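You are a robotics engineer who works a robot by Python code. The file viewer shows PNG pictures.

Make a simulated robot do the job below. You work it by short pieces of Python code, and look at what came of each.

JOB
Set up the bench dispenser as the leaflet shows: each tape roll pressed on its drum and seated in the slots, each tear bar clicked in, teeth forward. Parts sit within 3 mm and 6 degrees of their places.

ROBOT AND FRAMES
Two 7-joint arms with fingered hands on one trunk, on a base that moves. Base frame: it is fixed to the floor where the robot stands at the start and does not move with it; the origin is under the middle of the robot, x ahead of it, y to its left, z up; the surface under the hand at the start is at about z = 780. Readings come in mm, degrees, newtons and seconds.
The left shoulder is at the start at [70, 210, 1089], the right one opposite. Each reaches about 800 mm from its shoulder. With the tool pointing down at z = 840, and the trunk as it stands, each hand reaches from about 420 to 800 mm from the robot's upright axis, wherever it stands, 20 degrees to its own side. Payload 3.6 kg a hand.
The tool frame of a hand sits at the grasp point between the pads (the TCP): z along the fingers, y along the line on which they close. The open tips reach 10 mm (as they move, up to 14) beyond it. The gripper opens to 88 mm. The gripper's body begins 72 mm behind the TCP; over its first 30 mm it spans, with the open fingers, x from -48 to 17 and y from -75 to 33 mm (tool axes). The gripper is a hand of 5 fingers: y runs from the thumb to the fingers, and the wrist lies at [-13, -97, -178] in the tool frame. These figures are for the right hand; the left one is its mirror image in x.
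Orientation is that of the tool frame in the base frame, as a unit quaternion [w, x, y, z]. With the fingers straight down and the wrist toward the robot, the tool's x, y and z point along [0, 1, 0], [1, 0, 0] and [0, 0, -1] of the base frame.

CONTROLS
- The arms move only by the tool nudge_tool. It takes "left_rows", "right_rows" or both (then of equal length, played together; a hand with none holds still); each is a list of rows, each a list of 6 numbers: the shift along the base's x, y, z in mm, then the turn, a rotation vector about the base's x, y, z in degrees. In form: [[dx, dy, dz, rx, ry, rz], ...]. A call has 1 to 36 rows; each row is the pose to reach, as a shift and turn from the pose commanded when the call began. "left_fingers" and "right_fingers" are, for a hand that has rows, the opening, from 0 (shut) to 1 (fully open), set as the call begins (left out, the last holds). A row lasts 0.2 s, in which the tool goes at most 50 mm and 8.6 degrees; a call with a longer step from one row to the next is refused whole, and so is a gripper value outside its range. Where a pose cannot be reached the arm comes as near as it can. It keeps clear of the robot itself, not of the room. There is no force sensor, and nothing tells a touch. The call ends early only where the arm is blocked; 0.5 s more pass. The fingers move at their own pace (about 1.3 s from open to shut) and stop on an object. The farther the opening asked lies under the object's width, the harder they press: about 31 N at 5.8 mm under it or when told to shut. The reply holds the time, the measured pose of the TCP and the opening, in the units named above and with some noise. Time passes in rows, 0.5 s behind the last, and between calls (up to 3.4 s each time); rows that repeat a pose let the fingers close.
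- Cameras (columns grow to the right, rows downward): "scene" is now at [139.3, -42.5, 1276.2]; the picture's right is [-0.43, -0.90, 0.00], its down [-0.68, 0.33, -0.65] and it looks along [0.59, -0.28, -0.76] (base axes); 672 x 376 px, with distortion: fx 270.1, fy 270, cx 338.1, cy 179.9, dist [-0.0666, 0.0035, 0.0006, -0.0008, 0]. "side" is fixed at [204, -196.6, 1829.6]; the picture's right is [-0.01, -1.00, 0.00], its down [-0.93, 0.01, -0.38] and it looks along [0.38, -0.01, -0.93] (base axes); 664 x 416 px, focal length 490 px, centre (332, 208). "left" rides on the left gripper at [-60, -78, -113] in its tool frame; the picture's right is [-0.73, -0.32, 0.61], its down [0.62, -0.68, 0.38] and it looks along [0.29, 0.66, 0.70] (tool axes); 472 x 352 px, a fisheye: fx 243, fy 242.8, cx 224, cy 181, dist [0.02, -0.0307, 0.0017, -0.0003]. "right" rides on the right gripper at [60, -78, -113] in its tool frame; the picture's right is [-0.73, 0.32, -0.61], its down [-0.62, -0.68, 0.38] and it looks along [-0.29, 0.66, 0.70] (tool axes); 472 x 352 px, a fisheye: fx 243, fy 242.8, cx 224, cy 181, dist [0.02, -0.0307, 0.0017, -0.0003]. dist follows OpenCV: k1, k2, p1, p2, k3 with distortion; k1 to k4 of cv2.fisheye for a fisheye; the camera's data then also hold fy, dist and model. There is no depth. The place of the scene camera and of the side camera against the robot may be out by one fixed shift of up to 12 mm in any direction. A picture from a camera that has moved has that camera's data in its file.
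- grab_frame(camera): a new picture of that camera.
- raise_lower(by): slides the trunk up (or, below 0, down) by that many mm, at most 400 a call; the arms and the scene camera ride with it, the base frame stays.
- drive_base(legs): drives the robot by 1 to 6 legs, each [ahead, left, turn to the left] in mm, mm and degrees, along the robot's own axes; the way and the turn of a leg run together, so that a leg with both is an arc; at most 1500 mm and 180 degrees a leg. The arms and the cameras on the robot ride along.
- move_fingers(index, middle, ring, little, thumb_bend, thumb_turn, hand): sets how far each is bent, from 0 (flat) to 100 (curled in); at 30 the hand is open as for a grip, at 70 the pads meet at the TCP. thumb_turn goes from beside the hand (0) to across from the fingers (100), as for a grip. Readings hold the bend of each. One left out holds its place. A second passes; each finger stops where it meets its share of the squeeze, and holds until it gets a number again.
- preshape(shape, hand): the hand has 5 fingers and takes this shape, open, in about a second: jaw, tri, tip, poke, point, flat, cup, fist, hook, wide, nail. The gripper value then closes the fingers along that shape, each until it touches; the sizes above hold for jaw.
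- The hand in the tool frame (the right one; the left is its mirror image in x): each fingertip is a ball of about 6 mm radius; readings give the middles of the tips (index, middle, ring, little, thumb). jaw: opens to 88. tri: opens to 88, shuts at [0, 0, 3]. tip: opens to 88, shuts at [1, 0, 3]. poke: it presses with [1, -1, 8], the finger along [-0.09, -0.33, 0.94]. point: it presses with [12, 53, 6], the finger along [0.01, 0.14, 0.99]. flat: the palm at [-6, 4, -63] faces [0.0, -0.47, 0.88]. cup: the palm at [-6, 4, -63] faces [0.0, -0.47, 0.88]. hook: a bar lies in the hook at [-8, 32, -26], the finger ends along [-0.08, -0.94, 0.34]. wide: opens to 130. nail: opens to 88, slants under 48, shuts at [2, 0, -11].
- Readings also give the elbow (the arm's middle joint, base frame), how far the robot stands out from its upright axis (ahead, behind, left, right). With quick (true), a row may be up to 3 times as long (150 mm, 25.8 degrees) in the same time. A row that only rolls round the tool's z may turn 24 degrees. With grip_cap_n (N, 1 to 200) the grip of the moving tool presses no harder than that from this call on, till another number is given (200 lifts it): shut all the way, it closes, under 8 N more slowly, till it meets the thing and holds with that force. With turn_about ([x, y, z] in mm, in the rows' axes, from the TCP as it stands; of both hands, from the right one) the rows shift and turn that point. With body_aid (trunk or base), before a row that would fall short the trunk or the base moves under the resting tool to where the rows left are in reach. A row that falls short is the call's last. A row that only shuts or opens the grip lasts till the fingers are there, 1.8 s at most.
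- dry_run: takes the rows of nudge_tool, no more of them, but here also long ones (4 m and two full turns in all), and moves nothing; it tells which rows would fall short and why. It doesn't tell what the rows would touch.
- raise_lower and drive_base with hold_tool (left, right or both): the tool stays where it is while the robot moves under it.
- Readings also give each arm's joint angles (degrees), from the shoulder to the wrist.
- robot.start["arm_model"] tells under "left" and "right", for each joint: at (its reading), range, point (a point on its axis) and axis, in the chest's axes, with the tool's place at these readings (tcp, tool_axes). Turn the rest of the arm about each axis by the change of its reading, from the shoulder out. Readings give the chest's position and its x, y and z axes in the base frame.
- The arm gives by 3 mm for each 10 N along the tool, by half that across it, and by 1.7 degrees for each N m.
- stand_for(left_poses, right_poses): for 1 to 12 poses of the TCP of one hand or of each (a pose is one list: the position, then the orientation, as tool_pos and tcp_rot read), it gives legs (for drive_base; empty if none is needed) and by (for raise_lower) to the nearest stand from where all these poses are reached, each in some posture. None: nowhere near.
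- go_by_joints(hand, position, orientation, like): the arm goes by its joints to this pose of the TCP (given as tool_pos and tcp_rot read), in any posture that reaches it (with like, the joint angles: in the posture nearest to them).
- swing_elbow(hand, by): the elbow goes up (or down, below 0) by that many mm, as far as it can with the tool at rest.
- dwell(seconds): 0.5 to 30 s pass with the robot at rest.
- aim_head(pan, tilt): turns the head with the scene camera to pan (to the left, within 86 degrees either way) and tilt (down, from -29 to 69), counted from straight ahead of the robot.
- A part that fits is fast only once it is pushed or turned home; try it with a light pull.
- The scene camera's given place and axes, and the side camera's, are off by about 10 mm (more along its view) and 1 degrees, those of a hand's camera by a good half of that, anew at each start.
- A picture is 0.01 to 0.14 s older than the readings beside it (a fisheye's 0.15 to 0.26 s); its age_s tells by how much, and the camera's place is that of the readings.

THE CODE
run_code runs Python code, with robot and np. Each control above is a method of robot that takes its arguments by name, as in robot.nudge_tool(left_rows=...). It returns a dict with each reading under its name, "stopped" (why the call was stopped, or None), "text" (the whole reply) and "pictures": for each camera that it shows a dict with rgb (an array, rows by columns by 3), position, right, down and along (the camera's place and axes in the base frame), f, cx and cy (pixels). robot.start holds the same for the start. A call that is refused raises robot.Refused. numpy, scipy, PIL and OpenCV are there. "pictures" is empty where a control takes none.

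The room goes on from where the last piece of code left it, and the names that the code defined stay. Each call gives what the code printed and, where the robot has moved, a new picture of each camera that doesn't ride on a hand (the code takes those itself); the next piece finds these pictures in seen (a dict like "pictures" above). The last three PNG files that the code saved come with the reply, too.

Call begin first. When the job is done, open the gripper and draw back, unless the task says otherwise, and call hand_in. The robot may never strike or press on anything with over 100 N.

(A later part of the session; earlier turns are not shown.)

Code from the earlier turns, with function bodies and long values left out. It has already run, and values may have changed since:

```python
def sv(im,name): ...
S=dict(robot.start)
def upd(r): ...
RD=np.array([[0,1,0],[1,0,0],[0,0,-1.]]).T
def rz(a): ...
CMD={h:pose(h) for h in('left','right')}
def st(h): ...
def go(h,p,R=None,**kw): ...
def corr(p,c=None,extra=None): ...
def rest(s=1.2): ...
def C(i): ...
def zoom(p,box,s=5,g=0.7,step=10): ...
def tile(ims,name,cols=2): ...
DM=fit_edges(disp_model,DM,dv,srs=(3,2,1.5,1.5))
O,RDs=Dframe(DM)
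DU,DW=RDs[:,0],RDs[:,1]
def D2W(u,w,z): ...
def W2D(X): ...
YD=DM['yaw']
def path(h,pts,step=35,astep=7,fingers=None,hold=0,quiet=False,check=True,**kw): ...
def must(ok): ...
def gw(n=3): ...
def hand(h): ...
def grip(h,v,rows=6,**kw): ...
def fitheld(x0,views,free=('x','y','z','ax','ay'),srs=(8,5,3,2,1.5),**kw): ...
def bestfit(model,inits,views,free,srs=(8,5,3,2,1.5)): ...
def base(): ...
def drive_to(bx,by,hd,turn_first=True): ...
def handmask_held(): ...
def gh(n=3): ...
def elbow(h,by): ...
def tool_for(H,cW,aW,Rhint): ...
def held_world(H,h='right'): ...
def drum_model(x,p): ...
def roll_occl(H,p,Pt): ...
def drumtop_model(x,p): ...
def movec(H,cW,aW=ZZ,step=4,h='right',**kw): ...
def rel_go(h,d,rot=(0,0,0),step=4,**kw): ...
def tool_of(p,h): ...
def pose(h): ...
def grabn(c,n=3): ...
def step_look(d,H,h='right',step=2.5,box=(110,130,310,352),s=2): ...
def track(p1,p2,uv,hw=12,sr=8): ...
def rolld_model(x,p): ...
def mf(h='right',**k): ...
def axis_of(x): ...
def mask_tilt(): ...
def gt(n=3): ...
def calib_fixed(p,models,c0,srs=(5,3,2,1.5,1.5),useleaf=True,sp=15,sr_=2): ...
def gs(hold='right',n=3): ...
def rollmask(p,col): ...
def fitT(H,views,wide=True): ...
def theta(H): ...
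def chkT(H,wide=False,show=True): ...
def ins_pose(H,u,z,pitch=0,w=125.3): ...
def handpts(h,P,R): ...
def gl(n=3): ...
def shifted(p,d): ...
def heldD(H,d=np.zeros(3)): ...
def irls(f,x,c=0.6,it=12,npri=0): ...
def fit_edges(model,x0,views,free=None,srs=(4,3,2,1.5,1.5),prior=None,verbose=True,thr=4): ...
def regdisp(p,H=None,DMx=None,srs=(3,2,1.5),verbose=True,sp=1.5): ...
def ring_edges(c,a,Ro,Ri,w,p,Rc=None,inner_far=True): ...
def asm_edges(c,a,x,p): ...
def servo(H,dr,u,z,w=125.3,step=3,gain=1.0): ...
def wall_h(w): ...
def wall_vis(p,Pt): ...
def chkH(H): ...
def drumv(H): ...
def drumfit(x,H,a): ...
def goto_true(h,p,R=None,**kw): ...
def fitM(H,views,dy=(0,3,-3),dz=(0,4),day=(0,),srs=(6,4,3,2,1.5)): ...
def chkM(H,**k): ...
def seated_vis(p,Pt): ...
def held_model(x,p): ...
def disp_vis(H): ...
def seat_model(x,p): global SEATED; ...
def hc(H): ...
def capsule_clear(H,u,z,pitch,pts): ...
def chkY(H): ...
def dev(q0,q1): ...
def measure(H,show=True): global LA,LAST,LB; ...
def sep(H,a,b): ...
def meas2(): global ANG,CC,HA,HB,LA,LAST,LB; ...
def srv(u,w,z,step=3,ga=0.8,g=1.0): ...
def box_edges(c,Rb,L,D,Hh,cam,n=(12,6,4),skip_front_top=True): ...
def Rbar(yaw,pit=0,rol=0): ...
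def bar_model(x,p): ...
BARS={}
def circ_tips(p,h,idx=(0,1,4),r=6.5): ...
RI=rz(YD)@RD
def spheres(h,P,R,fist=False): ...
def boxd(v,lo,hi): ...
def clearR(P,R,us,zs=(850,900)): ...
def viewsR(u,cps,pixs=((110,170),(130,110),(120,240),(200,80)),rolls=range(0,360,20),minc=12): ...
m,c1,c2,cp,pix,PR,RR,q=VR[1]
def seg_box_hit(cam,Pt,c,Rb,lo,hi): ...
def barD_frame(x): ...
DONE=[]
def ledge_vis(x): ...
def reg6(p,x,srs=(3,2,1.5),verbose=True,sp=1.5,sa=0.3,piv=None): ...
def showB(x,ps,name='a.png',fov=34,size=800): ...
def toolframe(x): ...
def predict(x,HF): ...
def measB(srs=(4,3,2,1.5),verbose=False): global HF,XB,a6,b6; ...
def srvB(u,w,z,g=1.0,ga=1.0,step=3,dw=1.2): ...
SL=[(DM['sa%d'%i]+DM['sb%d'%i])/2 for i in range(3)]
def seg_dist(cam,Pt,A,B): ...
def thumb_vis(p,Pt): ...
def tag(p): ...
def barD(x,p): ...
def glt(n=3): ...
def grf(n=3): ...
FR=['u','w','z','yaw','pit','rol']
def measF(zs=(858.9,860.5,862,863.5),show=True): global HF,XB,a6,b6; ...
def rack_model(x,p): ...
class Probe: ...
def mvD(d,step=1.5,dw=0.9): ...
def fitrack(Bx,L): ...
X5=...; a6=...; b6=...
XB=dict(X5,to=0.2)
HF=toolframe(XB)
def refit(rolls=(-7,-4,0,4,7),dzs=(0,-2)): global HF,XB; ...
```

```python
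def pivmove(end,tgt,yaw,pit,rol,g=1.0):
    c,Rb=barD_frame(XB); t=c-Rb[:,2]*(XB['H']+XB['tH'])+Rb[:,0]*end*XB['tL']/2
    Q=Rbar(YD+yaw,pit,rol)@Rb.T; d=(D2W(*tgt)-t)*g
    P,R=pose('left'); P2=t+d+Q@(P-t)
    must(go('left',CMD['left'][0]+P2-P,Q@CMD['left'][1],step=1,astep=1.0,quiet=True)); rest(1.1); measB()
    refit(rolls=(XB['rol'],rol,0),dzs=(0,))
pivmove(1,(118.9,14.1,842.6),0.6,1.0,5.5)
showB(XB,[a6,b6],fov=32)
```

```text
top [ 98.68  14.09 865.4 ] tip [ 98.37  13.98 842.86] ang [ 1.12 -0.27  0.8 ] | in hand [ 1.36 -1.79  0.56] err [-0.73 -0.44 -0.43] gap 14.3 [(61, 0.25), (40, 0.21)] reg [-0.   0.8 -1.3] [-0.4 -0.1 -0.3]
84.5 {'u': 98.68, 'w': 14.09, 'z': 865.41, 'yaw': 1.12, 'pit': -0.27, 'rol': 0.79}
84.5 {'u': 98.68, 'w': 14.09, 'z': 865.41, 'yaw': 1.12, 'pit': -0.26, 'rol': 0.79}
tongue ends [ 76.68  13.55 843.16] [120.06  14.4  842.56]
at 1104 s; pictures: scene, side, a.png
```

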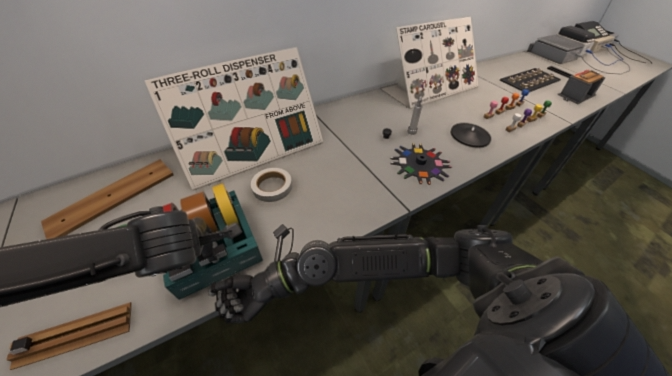

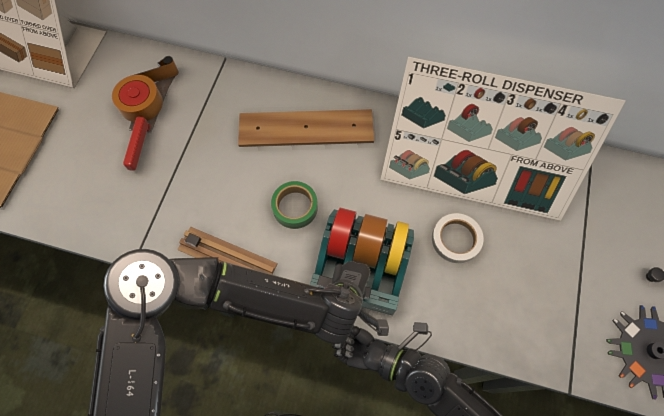

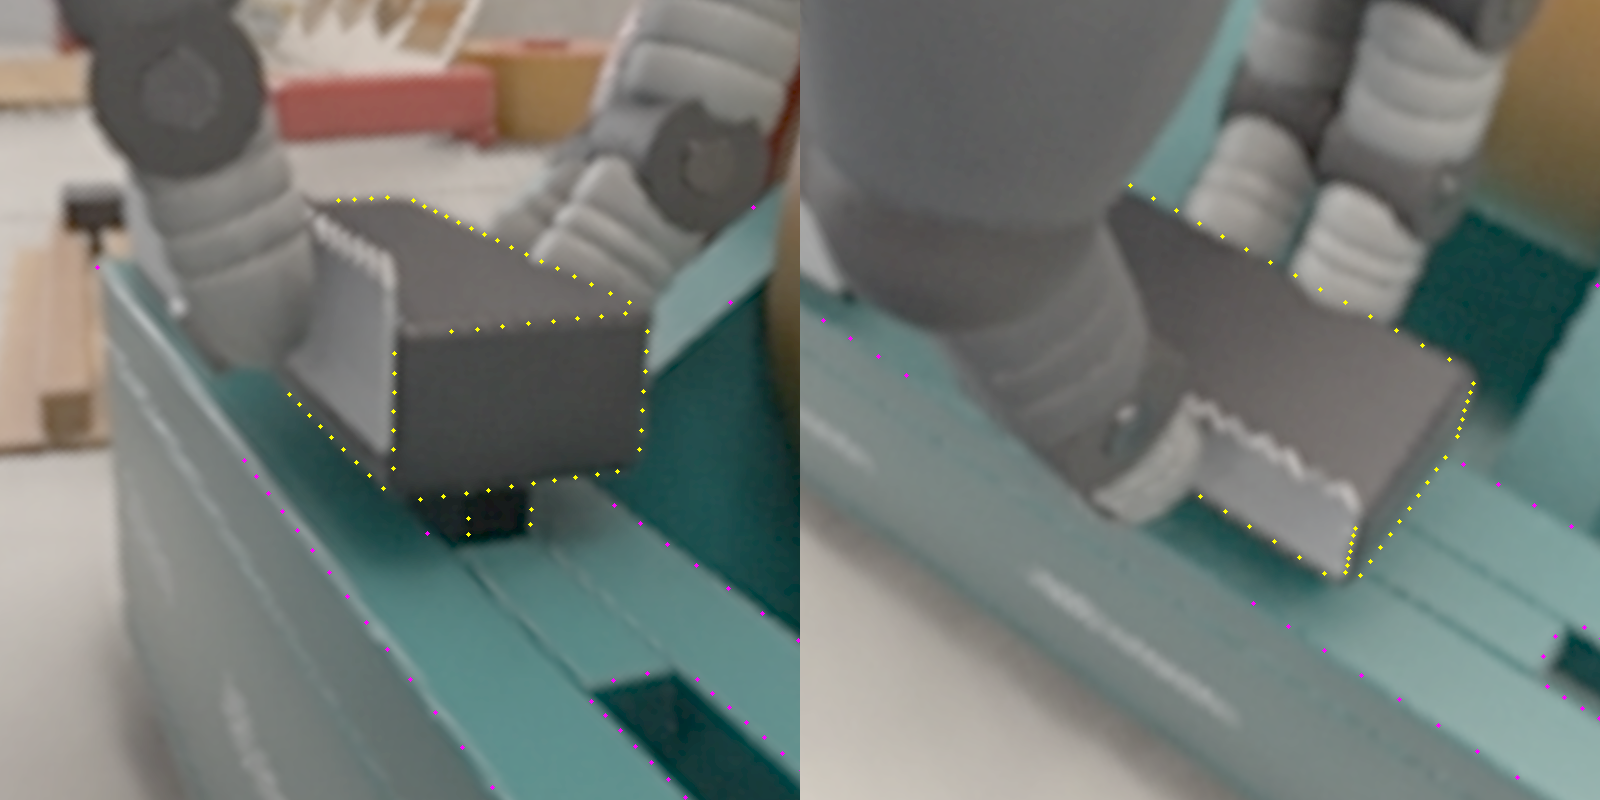

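```python
tip=srvB(SL[1]+.4,13.9,861.5,ga=0.5,g=0.6,step=1.5)
tip=srvB(SL[1]+.4,13.9,858.8,ga=0.4,g=0.6,step=1.2)
grip('left',0.0,4,grip_cap_n=28)
for i in range(5):
    mvD([0,0,-2.2],step=1.1,dw=1.0); measB()
    if (pose('left')[0]-CMD['left'][0])[2]>7.5: break
e=(pose('left')[0]-CMD['left'][0])[2]; mvD([0,0,max(e-2,0)],step=2); measB()
grip('left',0.42,6); rest(0.8); measB(); showB(XB,[a6,b6],fov=32)
```

```text
top [ 97.98  14.07 861.58] tip [ 98.02  13.79 839.03] ang [-0.85 -0.7  -0.1 ] | in hand [ 0.8  -1.01  1.48] err [-1.42 -1.11  0.55] gap 14.4 [(61, 0.33), (40, 0.25)] reg [ 0.   0.7 -1.3] [ 0.6  0.4 -0.7]
top [ 97.35  14.18 859.49] tip [ 97.14  13.57 836.95] ang [ 0.4  -1.56  0.53] | in hand [ 0.45 -2.5  -0.31] err [-2.    0.47 -0.63] gap 14.9 [(54, 0.33), (42, 0.19)] reg [ 0.   0.7 -1.4] [ 0.7 -0.8  0.5]
left gap 12.0 bend [63.0, 63.0, 100.0, 100.0, 62.0, 100.0] tips [[-12.6, 11.1, 3.7], [7.8, 12.9, 3.5], [20.8, -3.8, -55.6], [32.0, -4.8, -60.2], [-0.2, -15.8, 3.2]]
top [ 97.9   13.42 859.52] tip [ 97.65  13.4  836.97] ang [-0.86 -0.06  0.64] | in hand [ 1.02 -2.38  0.28] err [-0.93 -0.38  2.25] gap 13.8 [(52, 0.2), (40, 0.18)] reg [ 0.2  0.6 -1.2] [-0.4 -0.1 -0.9]
top [ 97.84  13.46 859.49] tip [ 97.58  13.5  836.94] ang [-0.97  0.08  0.66] | in hand [ 1.   -2.22  0.15] err [-0.99 -0.5   4.3 ] gap 14.0 [(51, 0.2), (39, 0.18)] reg [ 0.2  0.5 -1.2] [-0.4 -0.  -0.9]
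top [ 97.75  13.56 859.31] tip [ 97.55  13.69 836.77] ang [-0.92  0.33  0.52] | in hand [ 0.79 -2.72 -0.05] err [-1.27  0.09  6.08] gap 14.0 [(54, 0.21), (39, 0.15)] reg [ 1.2 -0.6 -1.2] [-0.  -0.6 -0.9]
top [ 97.67  13.64 859.2 ] tip [ 97.57  13.69 836.65] ang [-1.03  0.12  0.27] | in hand [ 2.47 -3.36  0.14] err [0.31 0.83 8.5 ] gap 14.6 [(53, 0.19), (37, 0.19)] reg [ 0.5  0.8 -0.7] [ 0.5 -1.7 -1.3]
top [ 97.64  12.23 859.36] tip [ 97.47  12.74 836.82] ang [-7.31  1.21  0.59] | in hand [ 1.45 -2.24  0.24] err [-0.74 -1.71  2.19] gap 14.1 [(41, 0.54), (29, 0.5)] reg [ 0.4  0.7 -0.5] [ 1.4  0.8 -0.5]
left gap 37.7 bend [53.0, 53.0, 95.0, 96.0, 53.0, 100.0] tips [[-7.3, 25.0, 3.1], [7.3, 24.9, 3.5], [21.3, -6.6, -46.9], [31.2, -6.8, -52.5], [-0.1, -25.4, 1.3]]
top [ 97.86  11.4  859.29] tip [ 97.57  11.99 836.75] ang [-4.08  1.45  0.84] | in hand [-0.36 -3.42 -2.11] err [-2.13 -1.47 -0.44] gap 37.7 [(47, 0.45), (25, 0.39)] reg [-1.1  0.2 -0.3] [ 0.6  0.3 -0.3]
at 1122 s; pictures: scene, side, a.png
```

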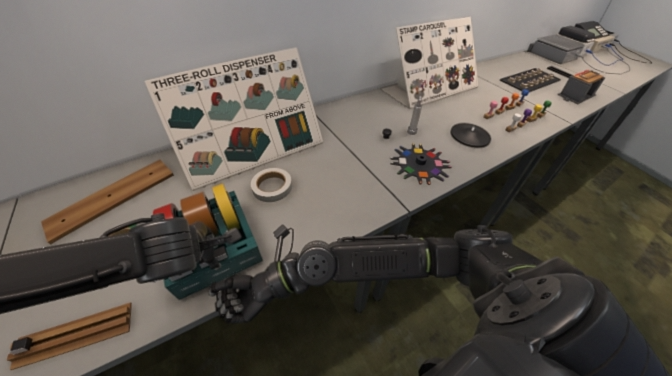

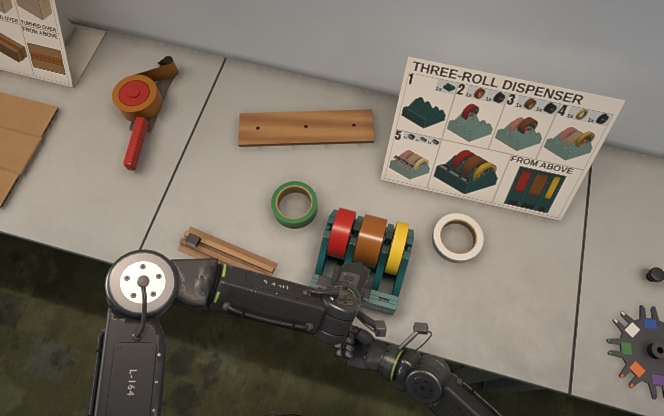

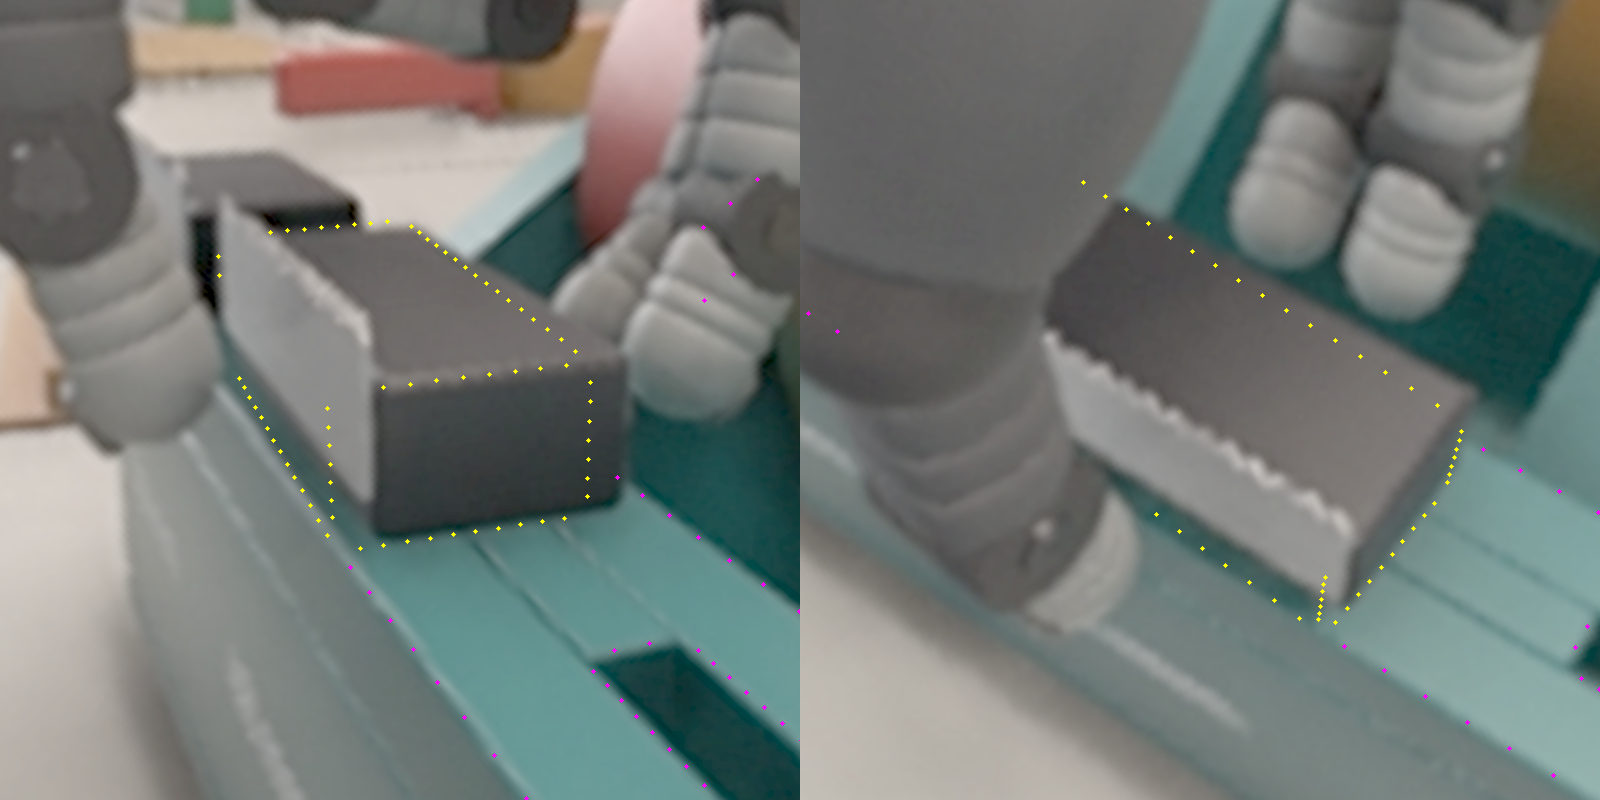

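```python
XB.update(u=97.6,w=13.8); measF(zs=(859.2,))
def sidetest(x):
    pb=Probe(x); must(goto_true('left',D2W(x['u'],x['w']+0.5,x['z']),RI,step=2,quiet=True)); rest(0.8); pb('open')
    mvD([0,-7,0],step=3); pb('near')
    for i in range(3): mvD([0,-2,0],step=1); pb('push to front'); print('    ',S['left_fingertips'][:2])
    mvD([0,13+7,0],step=4); pb('near')
    for i in range(3): mvD([0,2,0],step=1); pb('push to back'); print('    ',S['left_fingertips'][4])
    mvD([0,-13,0],step=3); pb('mid'); return pb
pb=sidetest(XB)
```

```text
75.6 {'u': 97.78, 'w': 14.35, 'z': 859.29, 'yaw': -2.58, 'pit': 0.14, 'rol': 0.58}
open bar back/up [-0.  0.] hand [ 99.25  17.34 860.03] err [-0.66  1.02  0.31]
near bar back/up [-0.01  0.01] hand [ 99.23   9.11 858.81] err [-0.68 -0.21 -0.92]
push to front bar back/up [-0.02  0.04] hand [ 99.16   7.89 859.95] err [-0.75  0.58  0.23]
     [[-7.3, 25.0, 3.1], [7.3, 24.9, 3.5]]
push to front bar back/up [-0.04  0.11] hand [ 97.78   5.5  858.92] err [-2.13  0.18 -0.81]
     [[-7.9, 25.6, 3.9], [7.3, 25.1, 3.5]]
push to front bar back/up [-0.08  0.08] hand [ 97.91   4.11 860.4 ] err [-2.    0.8   0.68]
     [[-6.9, 25.2, 4.1], [6.2, 25.1, 3.3]]
near bar back/up [0.04 0.03] hand [ 99.14  21.66 860.43] err [-0.77 -1.65  0.71]
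push to back bar back/up [-0.03  0.05] hand [ 97.7   24.06 859.9 ] err [-2.21 -1.26  0.18]
     [-1.3, -26.5, 3.2]
push to back bar back/up [-0.01  0.1 ] hand [ 97.04  25.33 859.3 ] err [-2.87 -1.99 -0.43]
     [-0.6, -26.1, 3.5]
push to back bar back/up [ 0.03 -0.01] hand [ 98.33  26.83 859.05] err [-1.58 -2.49 -0.67]
     [-0.3, -26.9, 3.0]
mid bar back/up [-0.46  0.13] hand [ 97.28  15.85 859.83] err [-2.64 -0.47  0.1 ]
at 1142 s; pictures: scene, side, a.png
```

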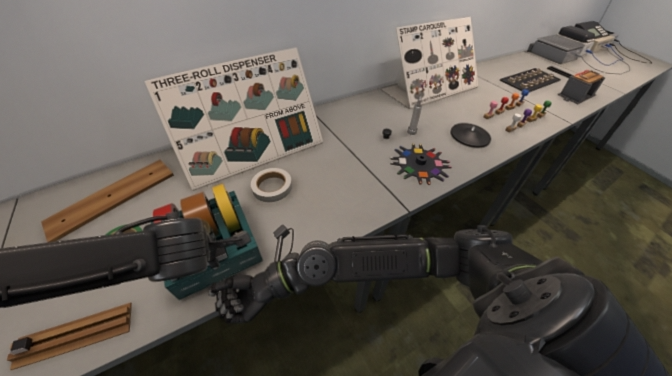

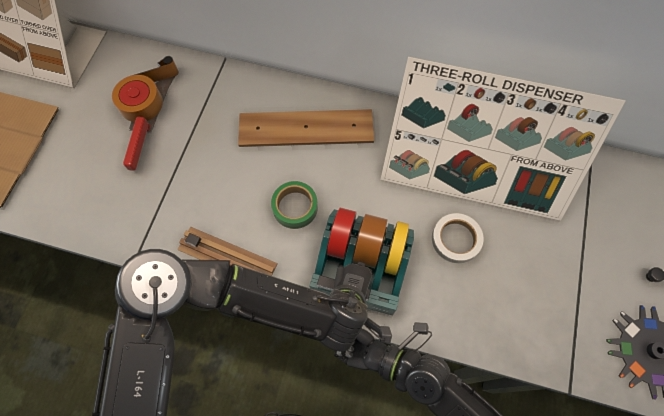

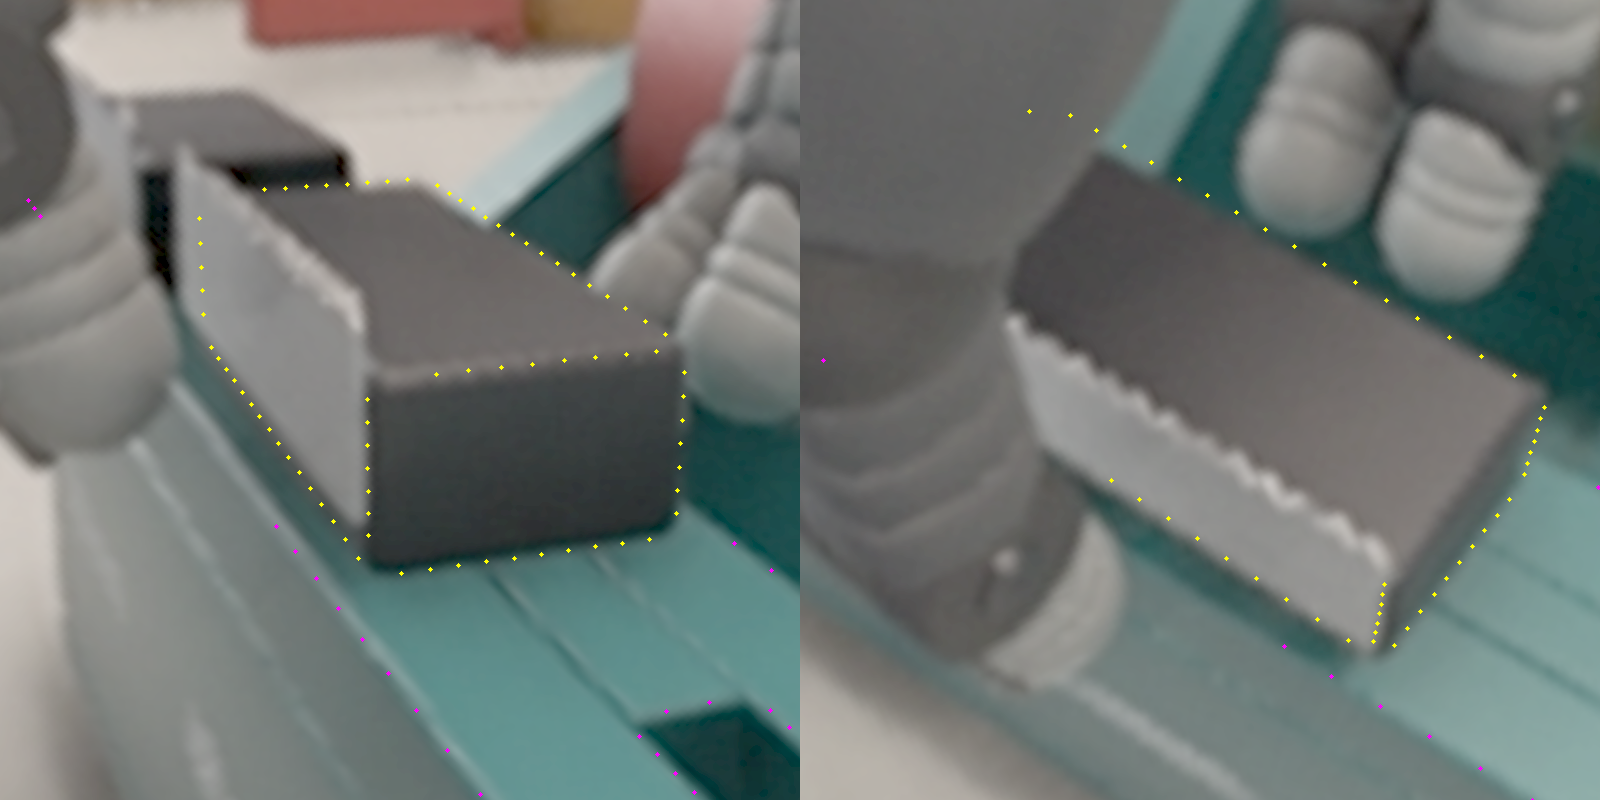

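```python
for i in range(3): pb('again')
def pokepress(x,pb,emax=9):
    mvD([0,0,34],step=8); upd(robot.preshape(shape='poke',hand='left')); rest(0.8)
    t=np.array([-1.5,-1.0,2.2]); Pk=D2W(x['u'],16.5,859+6.3+4)-RI@t
    must(goto_true('left',Pk+[0,0,6],RI,step=5,quiet=True)); rest(0.8); must(goto_true('left',Pk,RI,step=3,quiet=True)); rest(0.8); pb('hover')
    for i in range(8):
        mvD([0,0,-3],step=1.5); d,e=pb('press'); P,R=pose('left'); print('    tip',W2D(P+R@np.array(S['left_fingertips'][0])))
        if e[2]>emax: break
    mvD([0,0,16],step=3); mvD([0,0,25],step=8); upd(robot.preshape(shape='tri',hand='left')); grip('left',0.42,6); pb('off')
pokepress(XB,pb,8)
```

```text
again bar back/up [-0.47  0.13] hand [ 97.28  15.85 859.83] err [-2.64 -0.47  0.1 ]
again bar back/up [-0.64  0.28] hand [ 97.28  15.85 859.83] err [-2.64 -0.47  0.1 ]
again bar back/up [-0.48  0.15] hand [ 97.28  15.85 859.83] err [-2.64 -0.47  0.1 ]
hover bar back/up [-0.08 -0.03] hand [ 96.93  17.69 870.44] err [-1.8   0.88 -1.11]
press bar back/up [-0.07 -0.05] hand [ 96.16  16.65 869.3 ] err [-2.57 -0.16  0.75]
    tip [ 97.76  17.86 867.11]
press bar back/up [-0.16  0.01] hand [ 96.03  16.91 868.9 ] err [-2.7   0.1   3.35]
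    tip [ 98.65  16.94 865.21]
press bar back/up [-0.33  0.07] hand [ 96.27  20.15 868.76] err [-2.46  3.34  6.21]
    tip [ 98.19  19.78 866.67]
press bar back/up [-0.09 -0.02] hand [ 97.17  18.1  868.45] err [-1.56  1.29  8.9 ]
    tip [ 99.09  17.74 866.36]
left gap 37.4 bend [53.0, 53.0, 95.0, 96.0, 53.0, 100.0] tips [[-7.4, 23.1, 2.8], [7.1, 23.9, 3.1], [20.7, -6.0, -45.8], [29.9, -7.3, -52.0], [-0.6, -24.8, 2.3]]
off bar back/up [-0.11  0.08] hand [ 96.51  16.4  899.5 ] err [-2.22 -0.41 -1.04]
at 1166 s; pictures: scene, side
```

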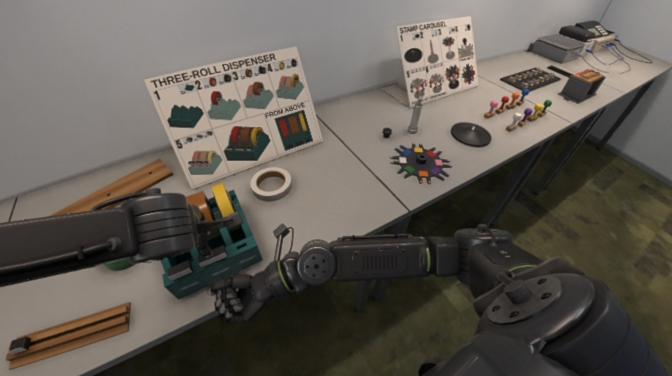

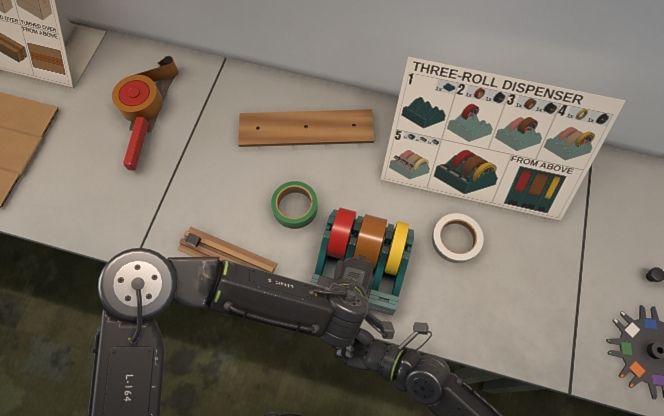

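```python
DONE.append(dict(XB,w=13.8,yaw=-0.9,H=13.6))
PR3=PR+DU*112; print(clearR(PR3,RR,[153.4]))
must(go('right',PR3-DW*10,RR,step=15,quiet=True)); st('right')
Bs=dict(BARS['s'],yaw=-23.3); Pb=np.array([Bs['x'],Bs['y'],808.2]); RB=rz(-23.3)@RD
must(path('left',[(CMD['left'][0]+[0,0,10],None),(D2W(0,14,910),RI),(Pb+[0,0,100],RB),(Pb+[0,0,32],RB)],step=25,quiet=True,fingers=0.5)); rest(1.5); st('left')
x1,im1=fitrack(Bs,27.3); sv(im1,'a.png')
```

```text
(np.float64(24.647215123314027), np.float64(23.250289854723384))
right pos [ 322.54 -238.22  868.72] err [-0.65  0.23 -1.21] rerr [-0.08  0.27  0.07] gap 80.8 J [ 16.  52. -50. 120. 103. -25. 119.] t 1166.9
left pos [547.18 109.24 839.11] err [ 0.53  3.93 -1.09] rerr [-0.03  0.03  0.24] gap 42.5 J [ 102.   69. -125.   98.   73.  -32.   29.] t 1173.2
32.9 {'x': 543.59, 'y': 105.77, 'yaw': -23.45}
32.9 {'x': 543.59, 'y': 105.77, 'yaw': -23.45}
at 1173 s; pictures: scene, side, a.png
```

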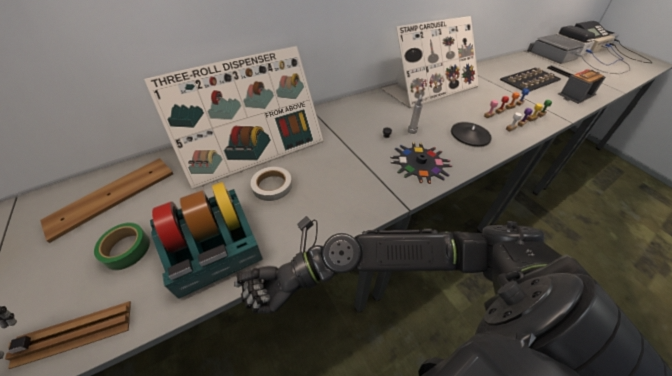

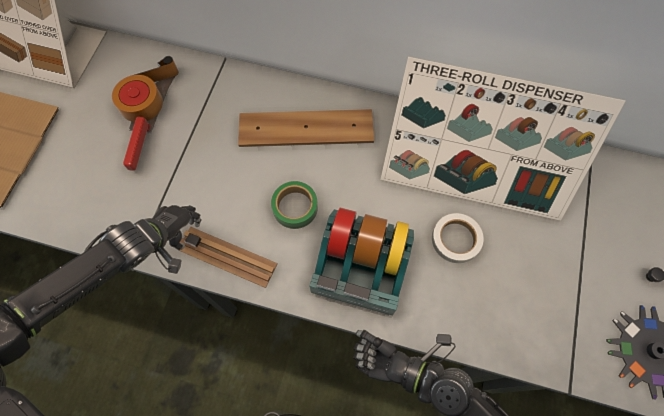

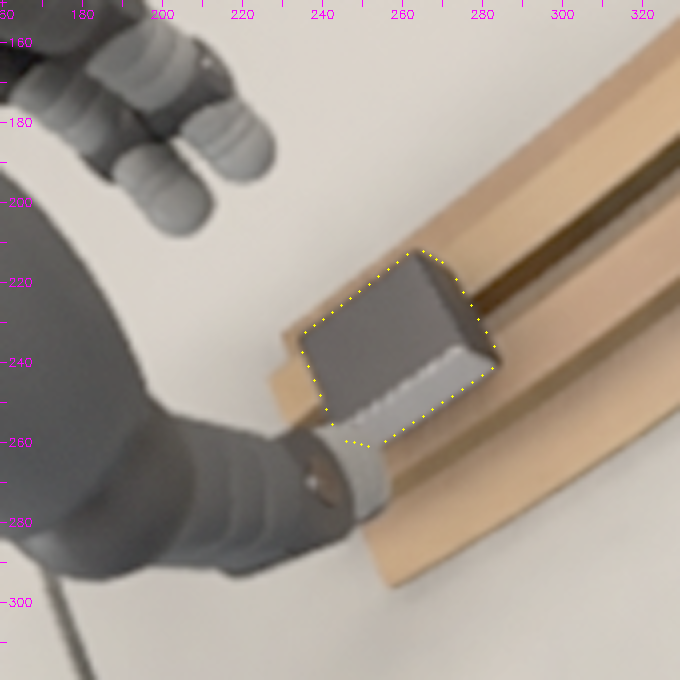

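```python
RB=rz(-23.4)@RD; Pb=np.array([x1['x'],x1['y'],808.0])+RB[:,1]*1.0
must(goto_true('left',Pb+[0,0,12],RB,step=8,quiet=True)); rest(0.8)
must(goto_true('left',Pb,RB,step=4,quiet=True)); rest(1.0)
for i in range(3):
    x2,im2=fitrack(dict(x1,x=x1['x']+1.8,y=x1['y']-0.8),27.3); P,R=pose('left'); d=R.T@(np.array([x2['x'],x2['y'],809.3])-P); print('bar top in tool',d)
    if abs(d[0])<1.2 and abs(d[1]+1)<2 and abs(d[2]+1)<1.6: break
    must(rel_go('left',R@(d-[0,-1,-1])*0.8,step=2,quiet=True)); rest(1.0)
sv(im2,'a.png')
```

```text
31.3 {'x': 544.17, 'y': 106.55, 'yaw': -24.43}
31.3 {'x': 544.17, 'y': 106.55, 'yaw': -24.42}
bar top in tool [ 0.95 -1.01  0.26]
at 1178 s; pictures: scene, side, a.png
```

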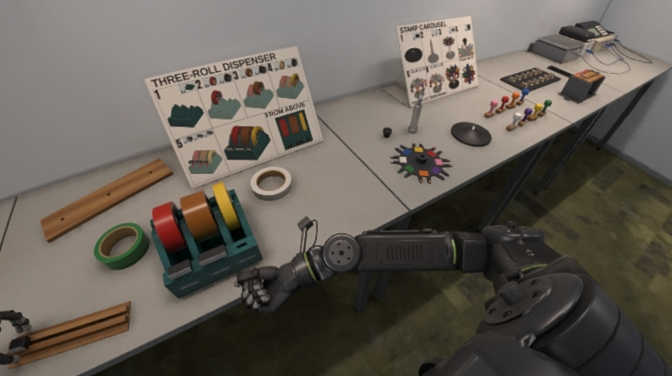

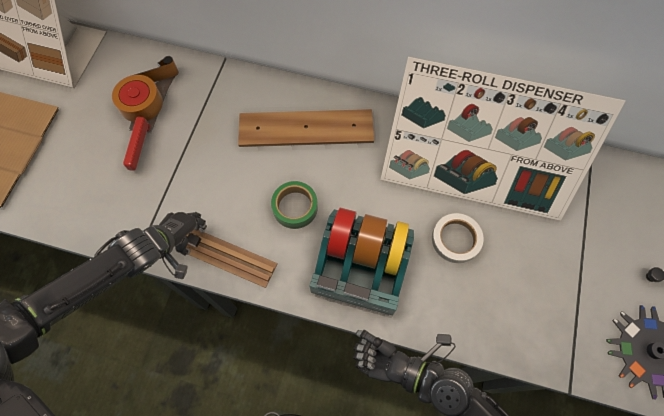

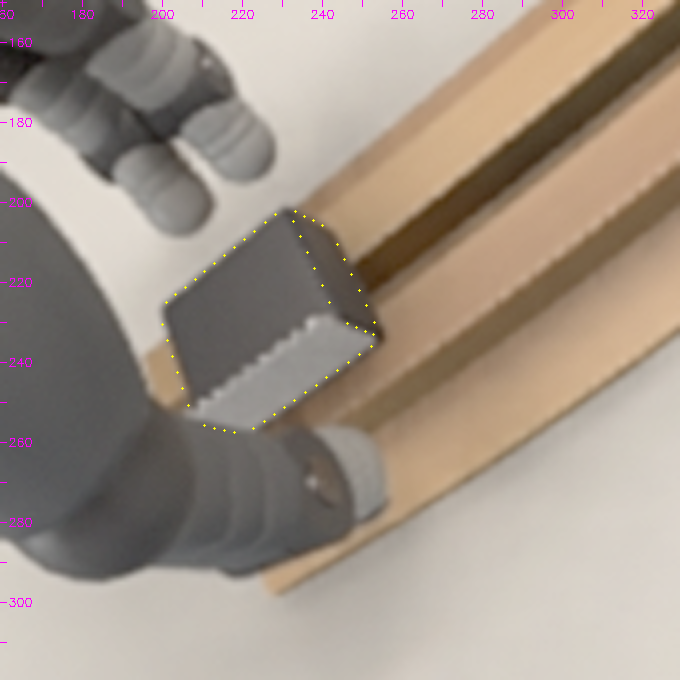

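```python
grip('left',0.0,8,grip_cap_n=15); rest(0.8); b0=corr(grabn('left'))
must(rel_go('left',[0,0,6],step=2,quiet=True)); must(rel_go('left',[0,0,22],step=3,quiet=True)); rest(1.0); b2=corr(grabn('left')); hand('left')
tile([zoom(p,(160,150,330,320),3,g=0.55) for p in (b0,b2)],'b.png',2)
if S['left_finger_gap']>12:
    must(path('left',[(CMD['left'][0]+[0,0,75],None),(D2W(0,12,912),RI),(D2W(SL[2]-20,14,910),RI),(D2W(SL[2],16,890),RI)],step=20,quiet=True))
    must(go('right',PR3,RR,step=5,quiet=True)); rest(1.5); st('left')
    P,R=pose('left'); c=W2D(P+R@np.array([1,-2,0.3]))
    XB=dict(X5,u=c[0],w=c[1],z=c[2],yaw=0,pit=0,rol=0,L=27.3,tL=19.3,to=0.2)
    a6,_=reg6(grf(),XB); b6,_=reg6(glt(),XB)
    XB=bestfit(barD,[dict(XB,w=XB['w']+dw,z=XB['z']+dz,u=XB['u']+du) for du,dw,dz in ((0,0,0),(0,-2,0),(0,2,0),(0,0,2),(0,0,-2),(2,0,0),(-2,0,0))],[a6,b6],FR,srs=(5,3,2,1.5)); HF=toolframe(XB)
    X6=fit_edges(barD,XB,[a6,b6],free=FR+['L','D','H','tD','tH','to','tL'],srs=(2,1.5),prior=dict(L=.7,D=.5,H=1,tL=1,to=.5))
    showB(X6,[a6,b6],fov=38)
```

```text
left gap 17.3 bend [63.0, 63.0, 100.0, 100.0, 61.0, 100.0] tips [[-7.2, 14.6, 2.8], [8.1, 13.1, 2.7], [21.8, -6.3, -52.7], [30.2, -5.9, -57.6], [-0.7, -16.6, 1.9]]
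left gap 17.2 bend [63.0, 63.0, 100.0, 100.0, 61.0, 100.0] tips [[-7.2, 14.6, 2.8], [8.1, 13.1, 2.7], [20.9, -4.3, -54.3], [30.6, -5.4, -59.1], [0.4, -15.7, 1.7]]
left pos [ 400.72 -305.04  889.57] err [ 0.19 -0.24 -0.43] rerr [-0.17  0.06 -0.1 ] gap 17.1 J [ 103.    6. -113.  104.   59.  -70.  103.] t 1195.1
  reg right [ 2.56 -1.32  0.61] [-0.31  0.31  0.12] n 110 med 0.27
  reg left [ 0.68 -1.6  -0.72] [0.04 0.07 0.05] n 116 med 0.35
86.7 {'u': 155.03, 'w': 11.26, 'z': 890.0, 'yaw': 2.36, 'pit': -0.32, 'rol': -0.35}
86.6 {'u': 155.03, 'w': 11.26, 'z': 890.02, 'yaw': 2.32, 'pit': -0.36, 'rol': -0.48}
{'u': 154.9, 'w': 11.37, 'z': 890.25, 'yaw': 2.47, 'pit': -1.64, 'rol': -1.26, 'L': 27.3, 'D': 20.88, 'H': 13.39, 'tD': 5.21, 'tH': 10.19, 'to': 0.37, 'tL': 19.74} n [71, 34] med 0.239 sd [0.14 0.09 0.08 0.29 0.32 0.29 0.2  0.08 0.07 0.11 0.08 0.1  0.23]
at 1195 s; pictures: scene, side, b.png, a.png
```

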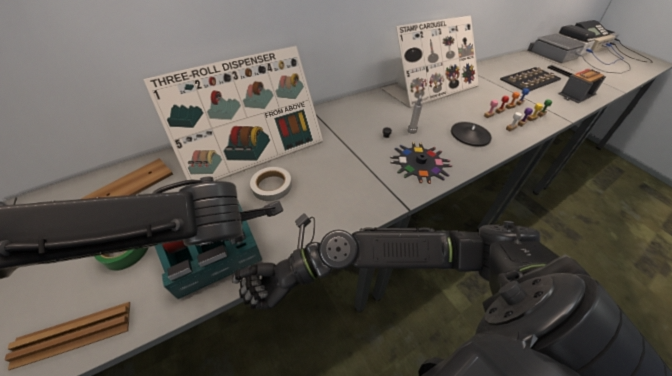

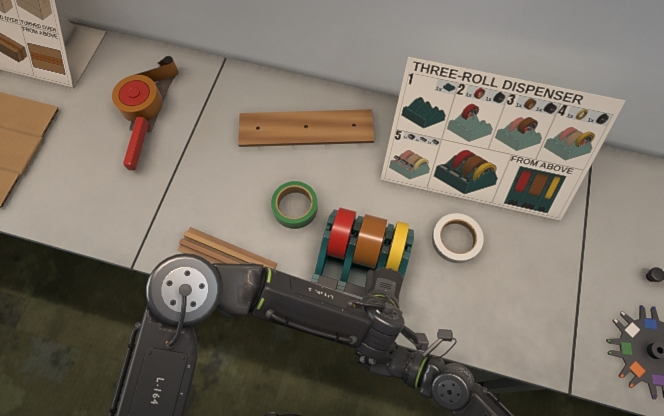

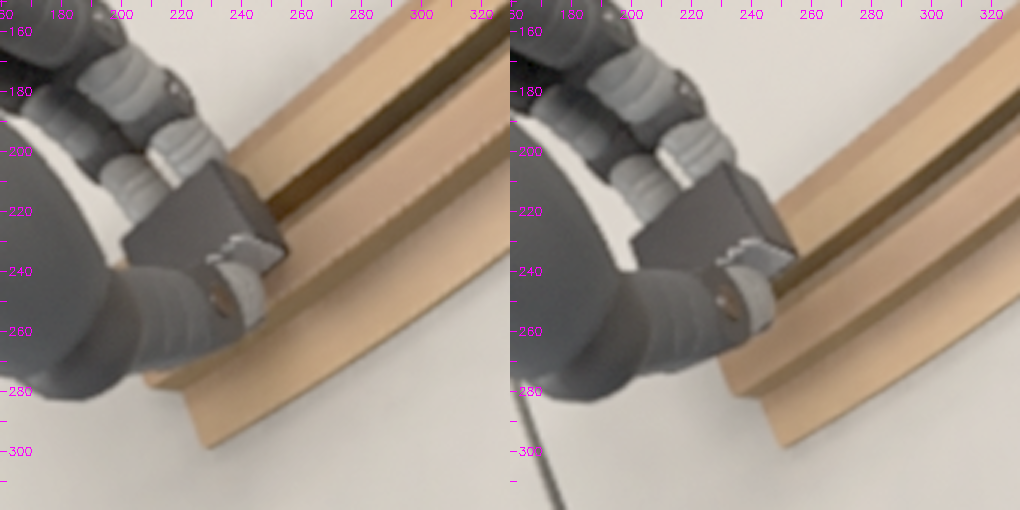

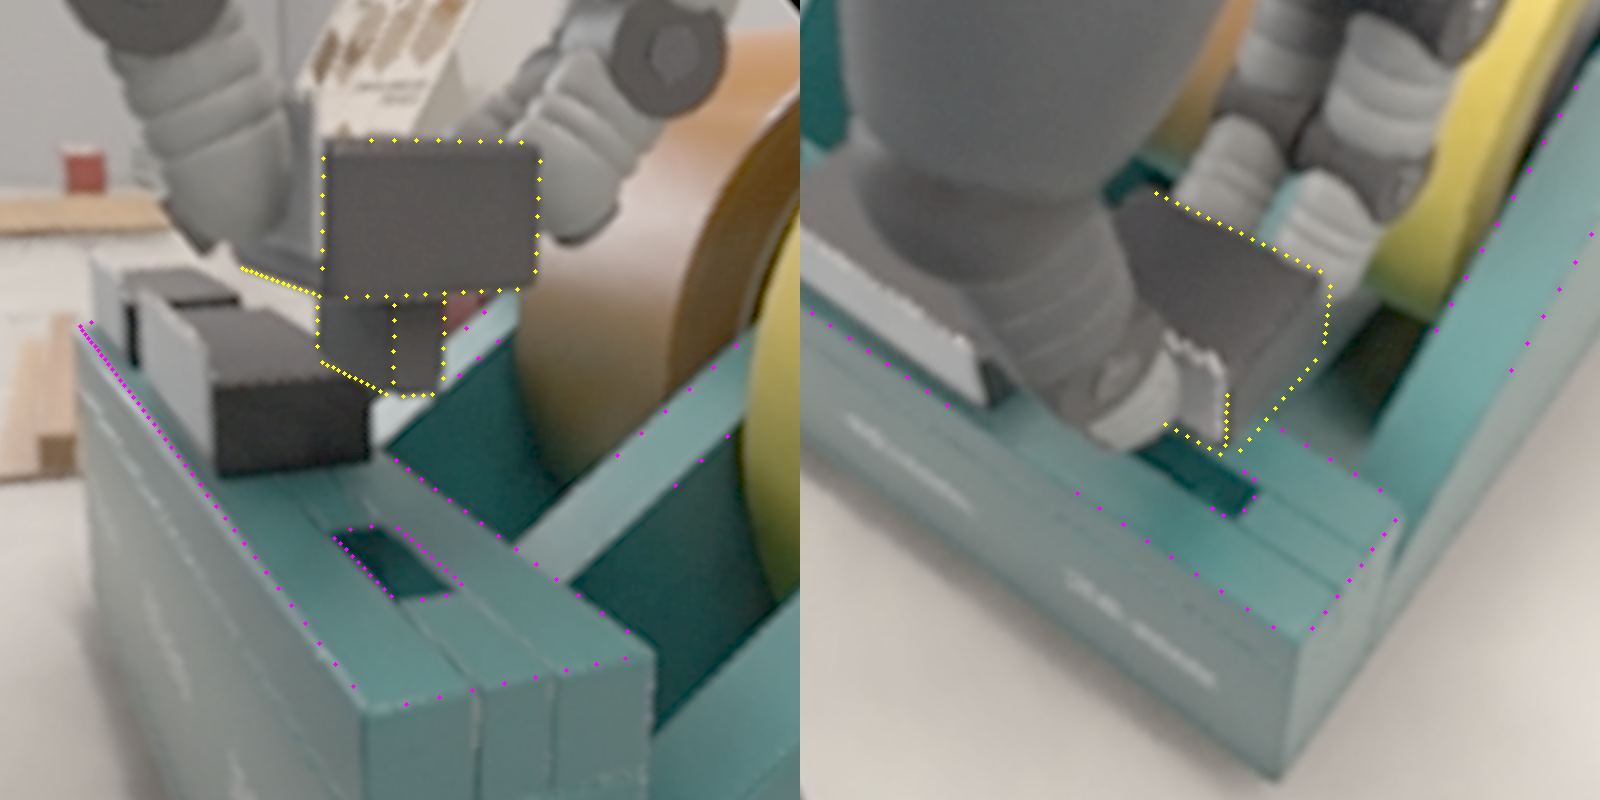

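```python
XB=dict(X6,to=0.3,tD=5.6,tH=9.8,H=13.2); HF=toolframe(XB)
tip=srvB(SL[2]+.2,13.8,877)
for i in range(5):
    tip=srvB(SL[2]+.2,13.8,870.5,ga=0.6,g=0.85)
    if abs(tip[0]-SL[2]-.2)<0.55 and abs(tip[1]-13.8)<0.5 and abs(XB['yaw'])<1.5: break
mvD([0,0,865.8-XB['z']],step=1.5,dw=1.1); tip=measB(); refit(rolls=(-10,-5,0,5,10),dzs=(0,-1.5)); print(DM['sa2'],DM['sb2']); showB(XB,[a6,b6],fov=28)
```

```text
top [150.72  15.67 876.62] tip [149.97  16.53 853.65] ang [-1.23  2.11  1.92] | in hand [ 1.4  -1.93  0.36] err [-0.14 -0.96  0.08] gap 17.0 [(82, 0.25), (37, 0.56)] reg [ 0.5  0.4 -0.3] [-0.5 -0.3 -0.1]
top [152.73  14.33 870.71] tip [152.26  14.38 847.72] ang [-0.26  0.13  1.17] | in hand [ 0.65 -2.42  0.8 ] err [-1.51  0.    0.76] gap 17.0 [(82, 0.36), (45, 0.45)] reg [ 0.6  0.2 -0.5] [ 0.2 -0.6 -0.4]
top [154.16  13.52 870.08] tip [153.9   13.45 847.08] ang [ 0.18 -0.15  0.65] | in hand [-0.09 -3.64  0.26] err [-1.65  0.9  -0.22] gap 17.0 [(76, 0.33), (45, 0.52)] reg [ 0.8 -0.1 -0.3] [ 0.8 -1.5 -0.1]
top [154.22  13.85 866.83] tip [153.81  13.59 843.83] ang [-0.45 -0.65  1.01] | in hand [ 0.5  -3.65  1.66] err [-1.02  1.22  2.22] gap 17.0 [(68, 0.39), (42, 0.27)] reg [ 0.6  0.3 -0.3] [ 0.4 -2.1 -1.6]
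77.8 {'u': 154.21, 'w': 13.85, 'z': 866.83, 'yaw': -0.41, 'pit': -0.65, 'rol': 0.96}
77.5 {'u': 154.21, 'w': 13.83, 'z': 866.82, 'yaw': -0.38, 'pit': -0.59, 'rol': 0.96}
tongue ends [143.96  13.66 844.  ] [163.69  13.52 843.67]
142.85571134959747 163.99219493677268
at 1204 s; pictures: scene, side, a.png
```

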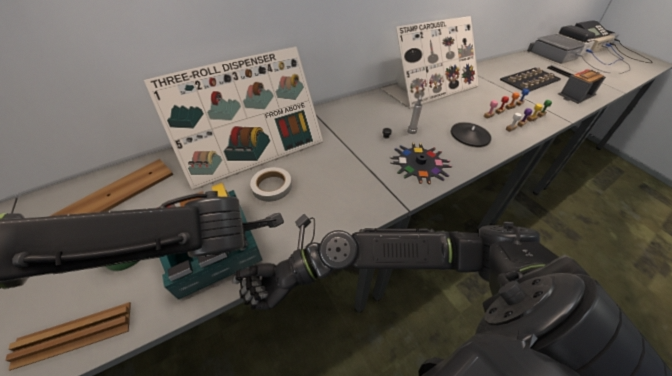

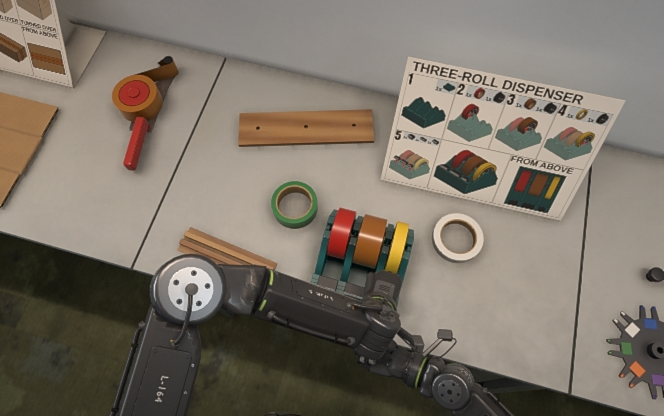

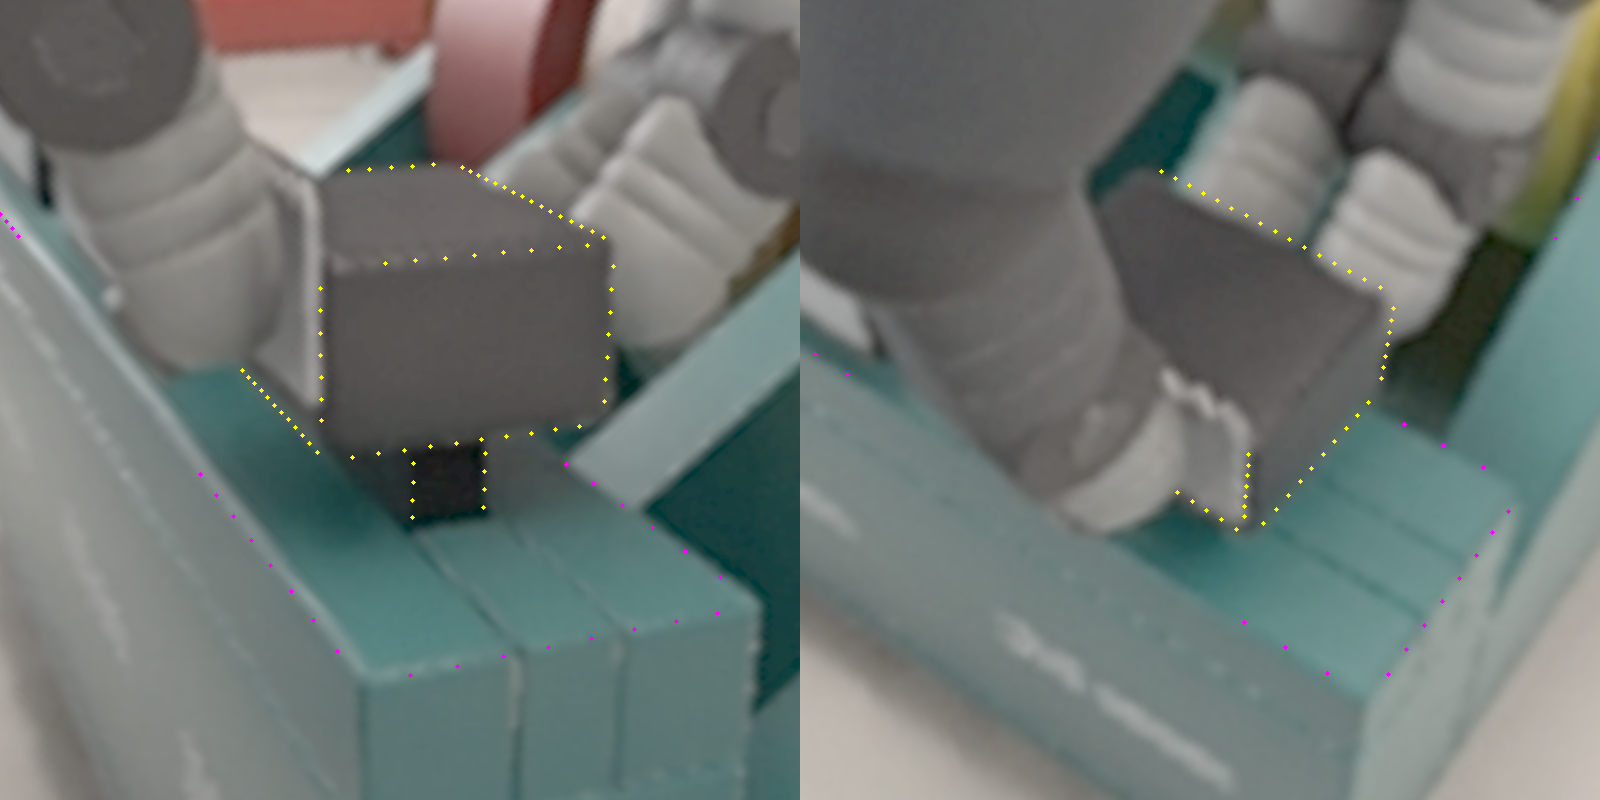

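```python
mvD([0,0,-4],step=1.5,dw=1.0); measB()
if XB['z']<864.5:
    mvD([0,0,859-XB['z']],step=1.2,dw=1.0); measB()
    for i in range(4):
        mvD([0,0,-2],step=1,dw=1.0); measB()
        if (pose('left')[0]-CMD['left'][0])[2]>4.5: break
    e=(pose('left')[0]-CMD['left'][0])[2]; mvD([0,0,max(e-2,0)],step=2)
    grip('left',0.42,6); rest(0.8); XB.update(u=153.7); measF(zs=(859.2,))
else: showB(XB,[a6,b6],fov=28)
```

```text
top [153.82  13.99 861.9 ] tip [153.84  14.6  838.91] ang [ 0.63  1.53 -0.06] | in hand [-1.09 -2.81 -0.06] err [-3.02  0.58 -0.45] gap 17.0 [(57, 0.3), (47, 0.37)] reg [ 0.8  0.2 -0.1] [ 2.2 -0.7  0.1]
top [154.08  13.63 859.97] tip [154.02  13.5  836.97] ang [ 0.83 -0.33  0.15] | in hand [ 0.63 -2.85  0.52] err [-1.04  0.21  1.12] gap 17.0 [(53, 0.22), (45, 0.46)] reg [ 1.1 -0.1 -0. ] [ 0.5 -0.8 -0.6]
top [153.82  13.54 859.66] tip [153.73  13.3  836.67] ang [ 0.58 -0.58  0.22] | in hand [-0.65 -3.41 -0.54] err [-2.57  0.71  1.74] gap 16.8 [(55, 0.25), (44, 0.51)] reg [1.1 0.  0.1] [ 1.8 -1.4 -0.2]
top [153.81  13.69 859.69] tip [153.73  13.55 836.69] ang [ 0.24 -0.34  0.22] | in hand [-0.62 -3.4  -0.96] err [-2.53  0.85  3.34] gap 16.8 [(55, 0.26), (45, 0.67)] reg [1.  0.1 0.1] [ 1.8 -1.3 -0.3]
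top [153.74  13.66 859.6 ] tip [153.67  13.38 836.61] ang [ 0.56 -0.7   0.18] | in hand [ 1.51 -2.61 -0.7 ] err [-0.5  -0.03  5.55] gap 16.8 [(58, 0.29), (45, 0.66)] reg [ 0.9  0.1 -0. ] [-0.3 -0.6 -0.6]
left gap 36.6 bend [53.0, 53.0, 95.0, 96.0, 53.0, 100.0] tips [[-7.2, 24.2, 3.7], [6.4, 25.4, 2.8], [21.5, -6.0, -46.6], [31.7, -7.2, -52.1], [0.2, -25.9, 2.2]]
74.9 {'u': 153.72, 'w': 14.36, 'z': 859.71, 'yaw': -2.14, 'pit': 0.41, 'rol': 0.82}
at 1218 s; pictures: scene, side, a.png
```

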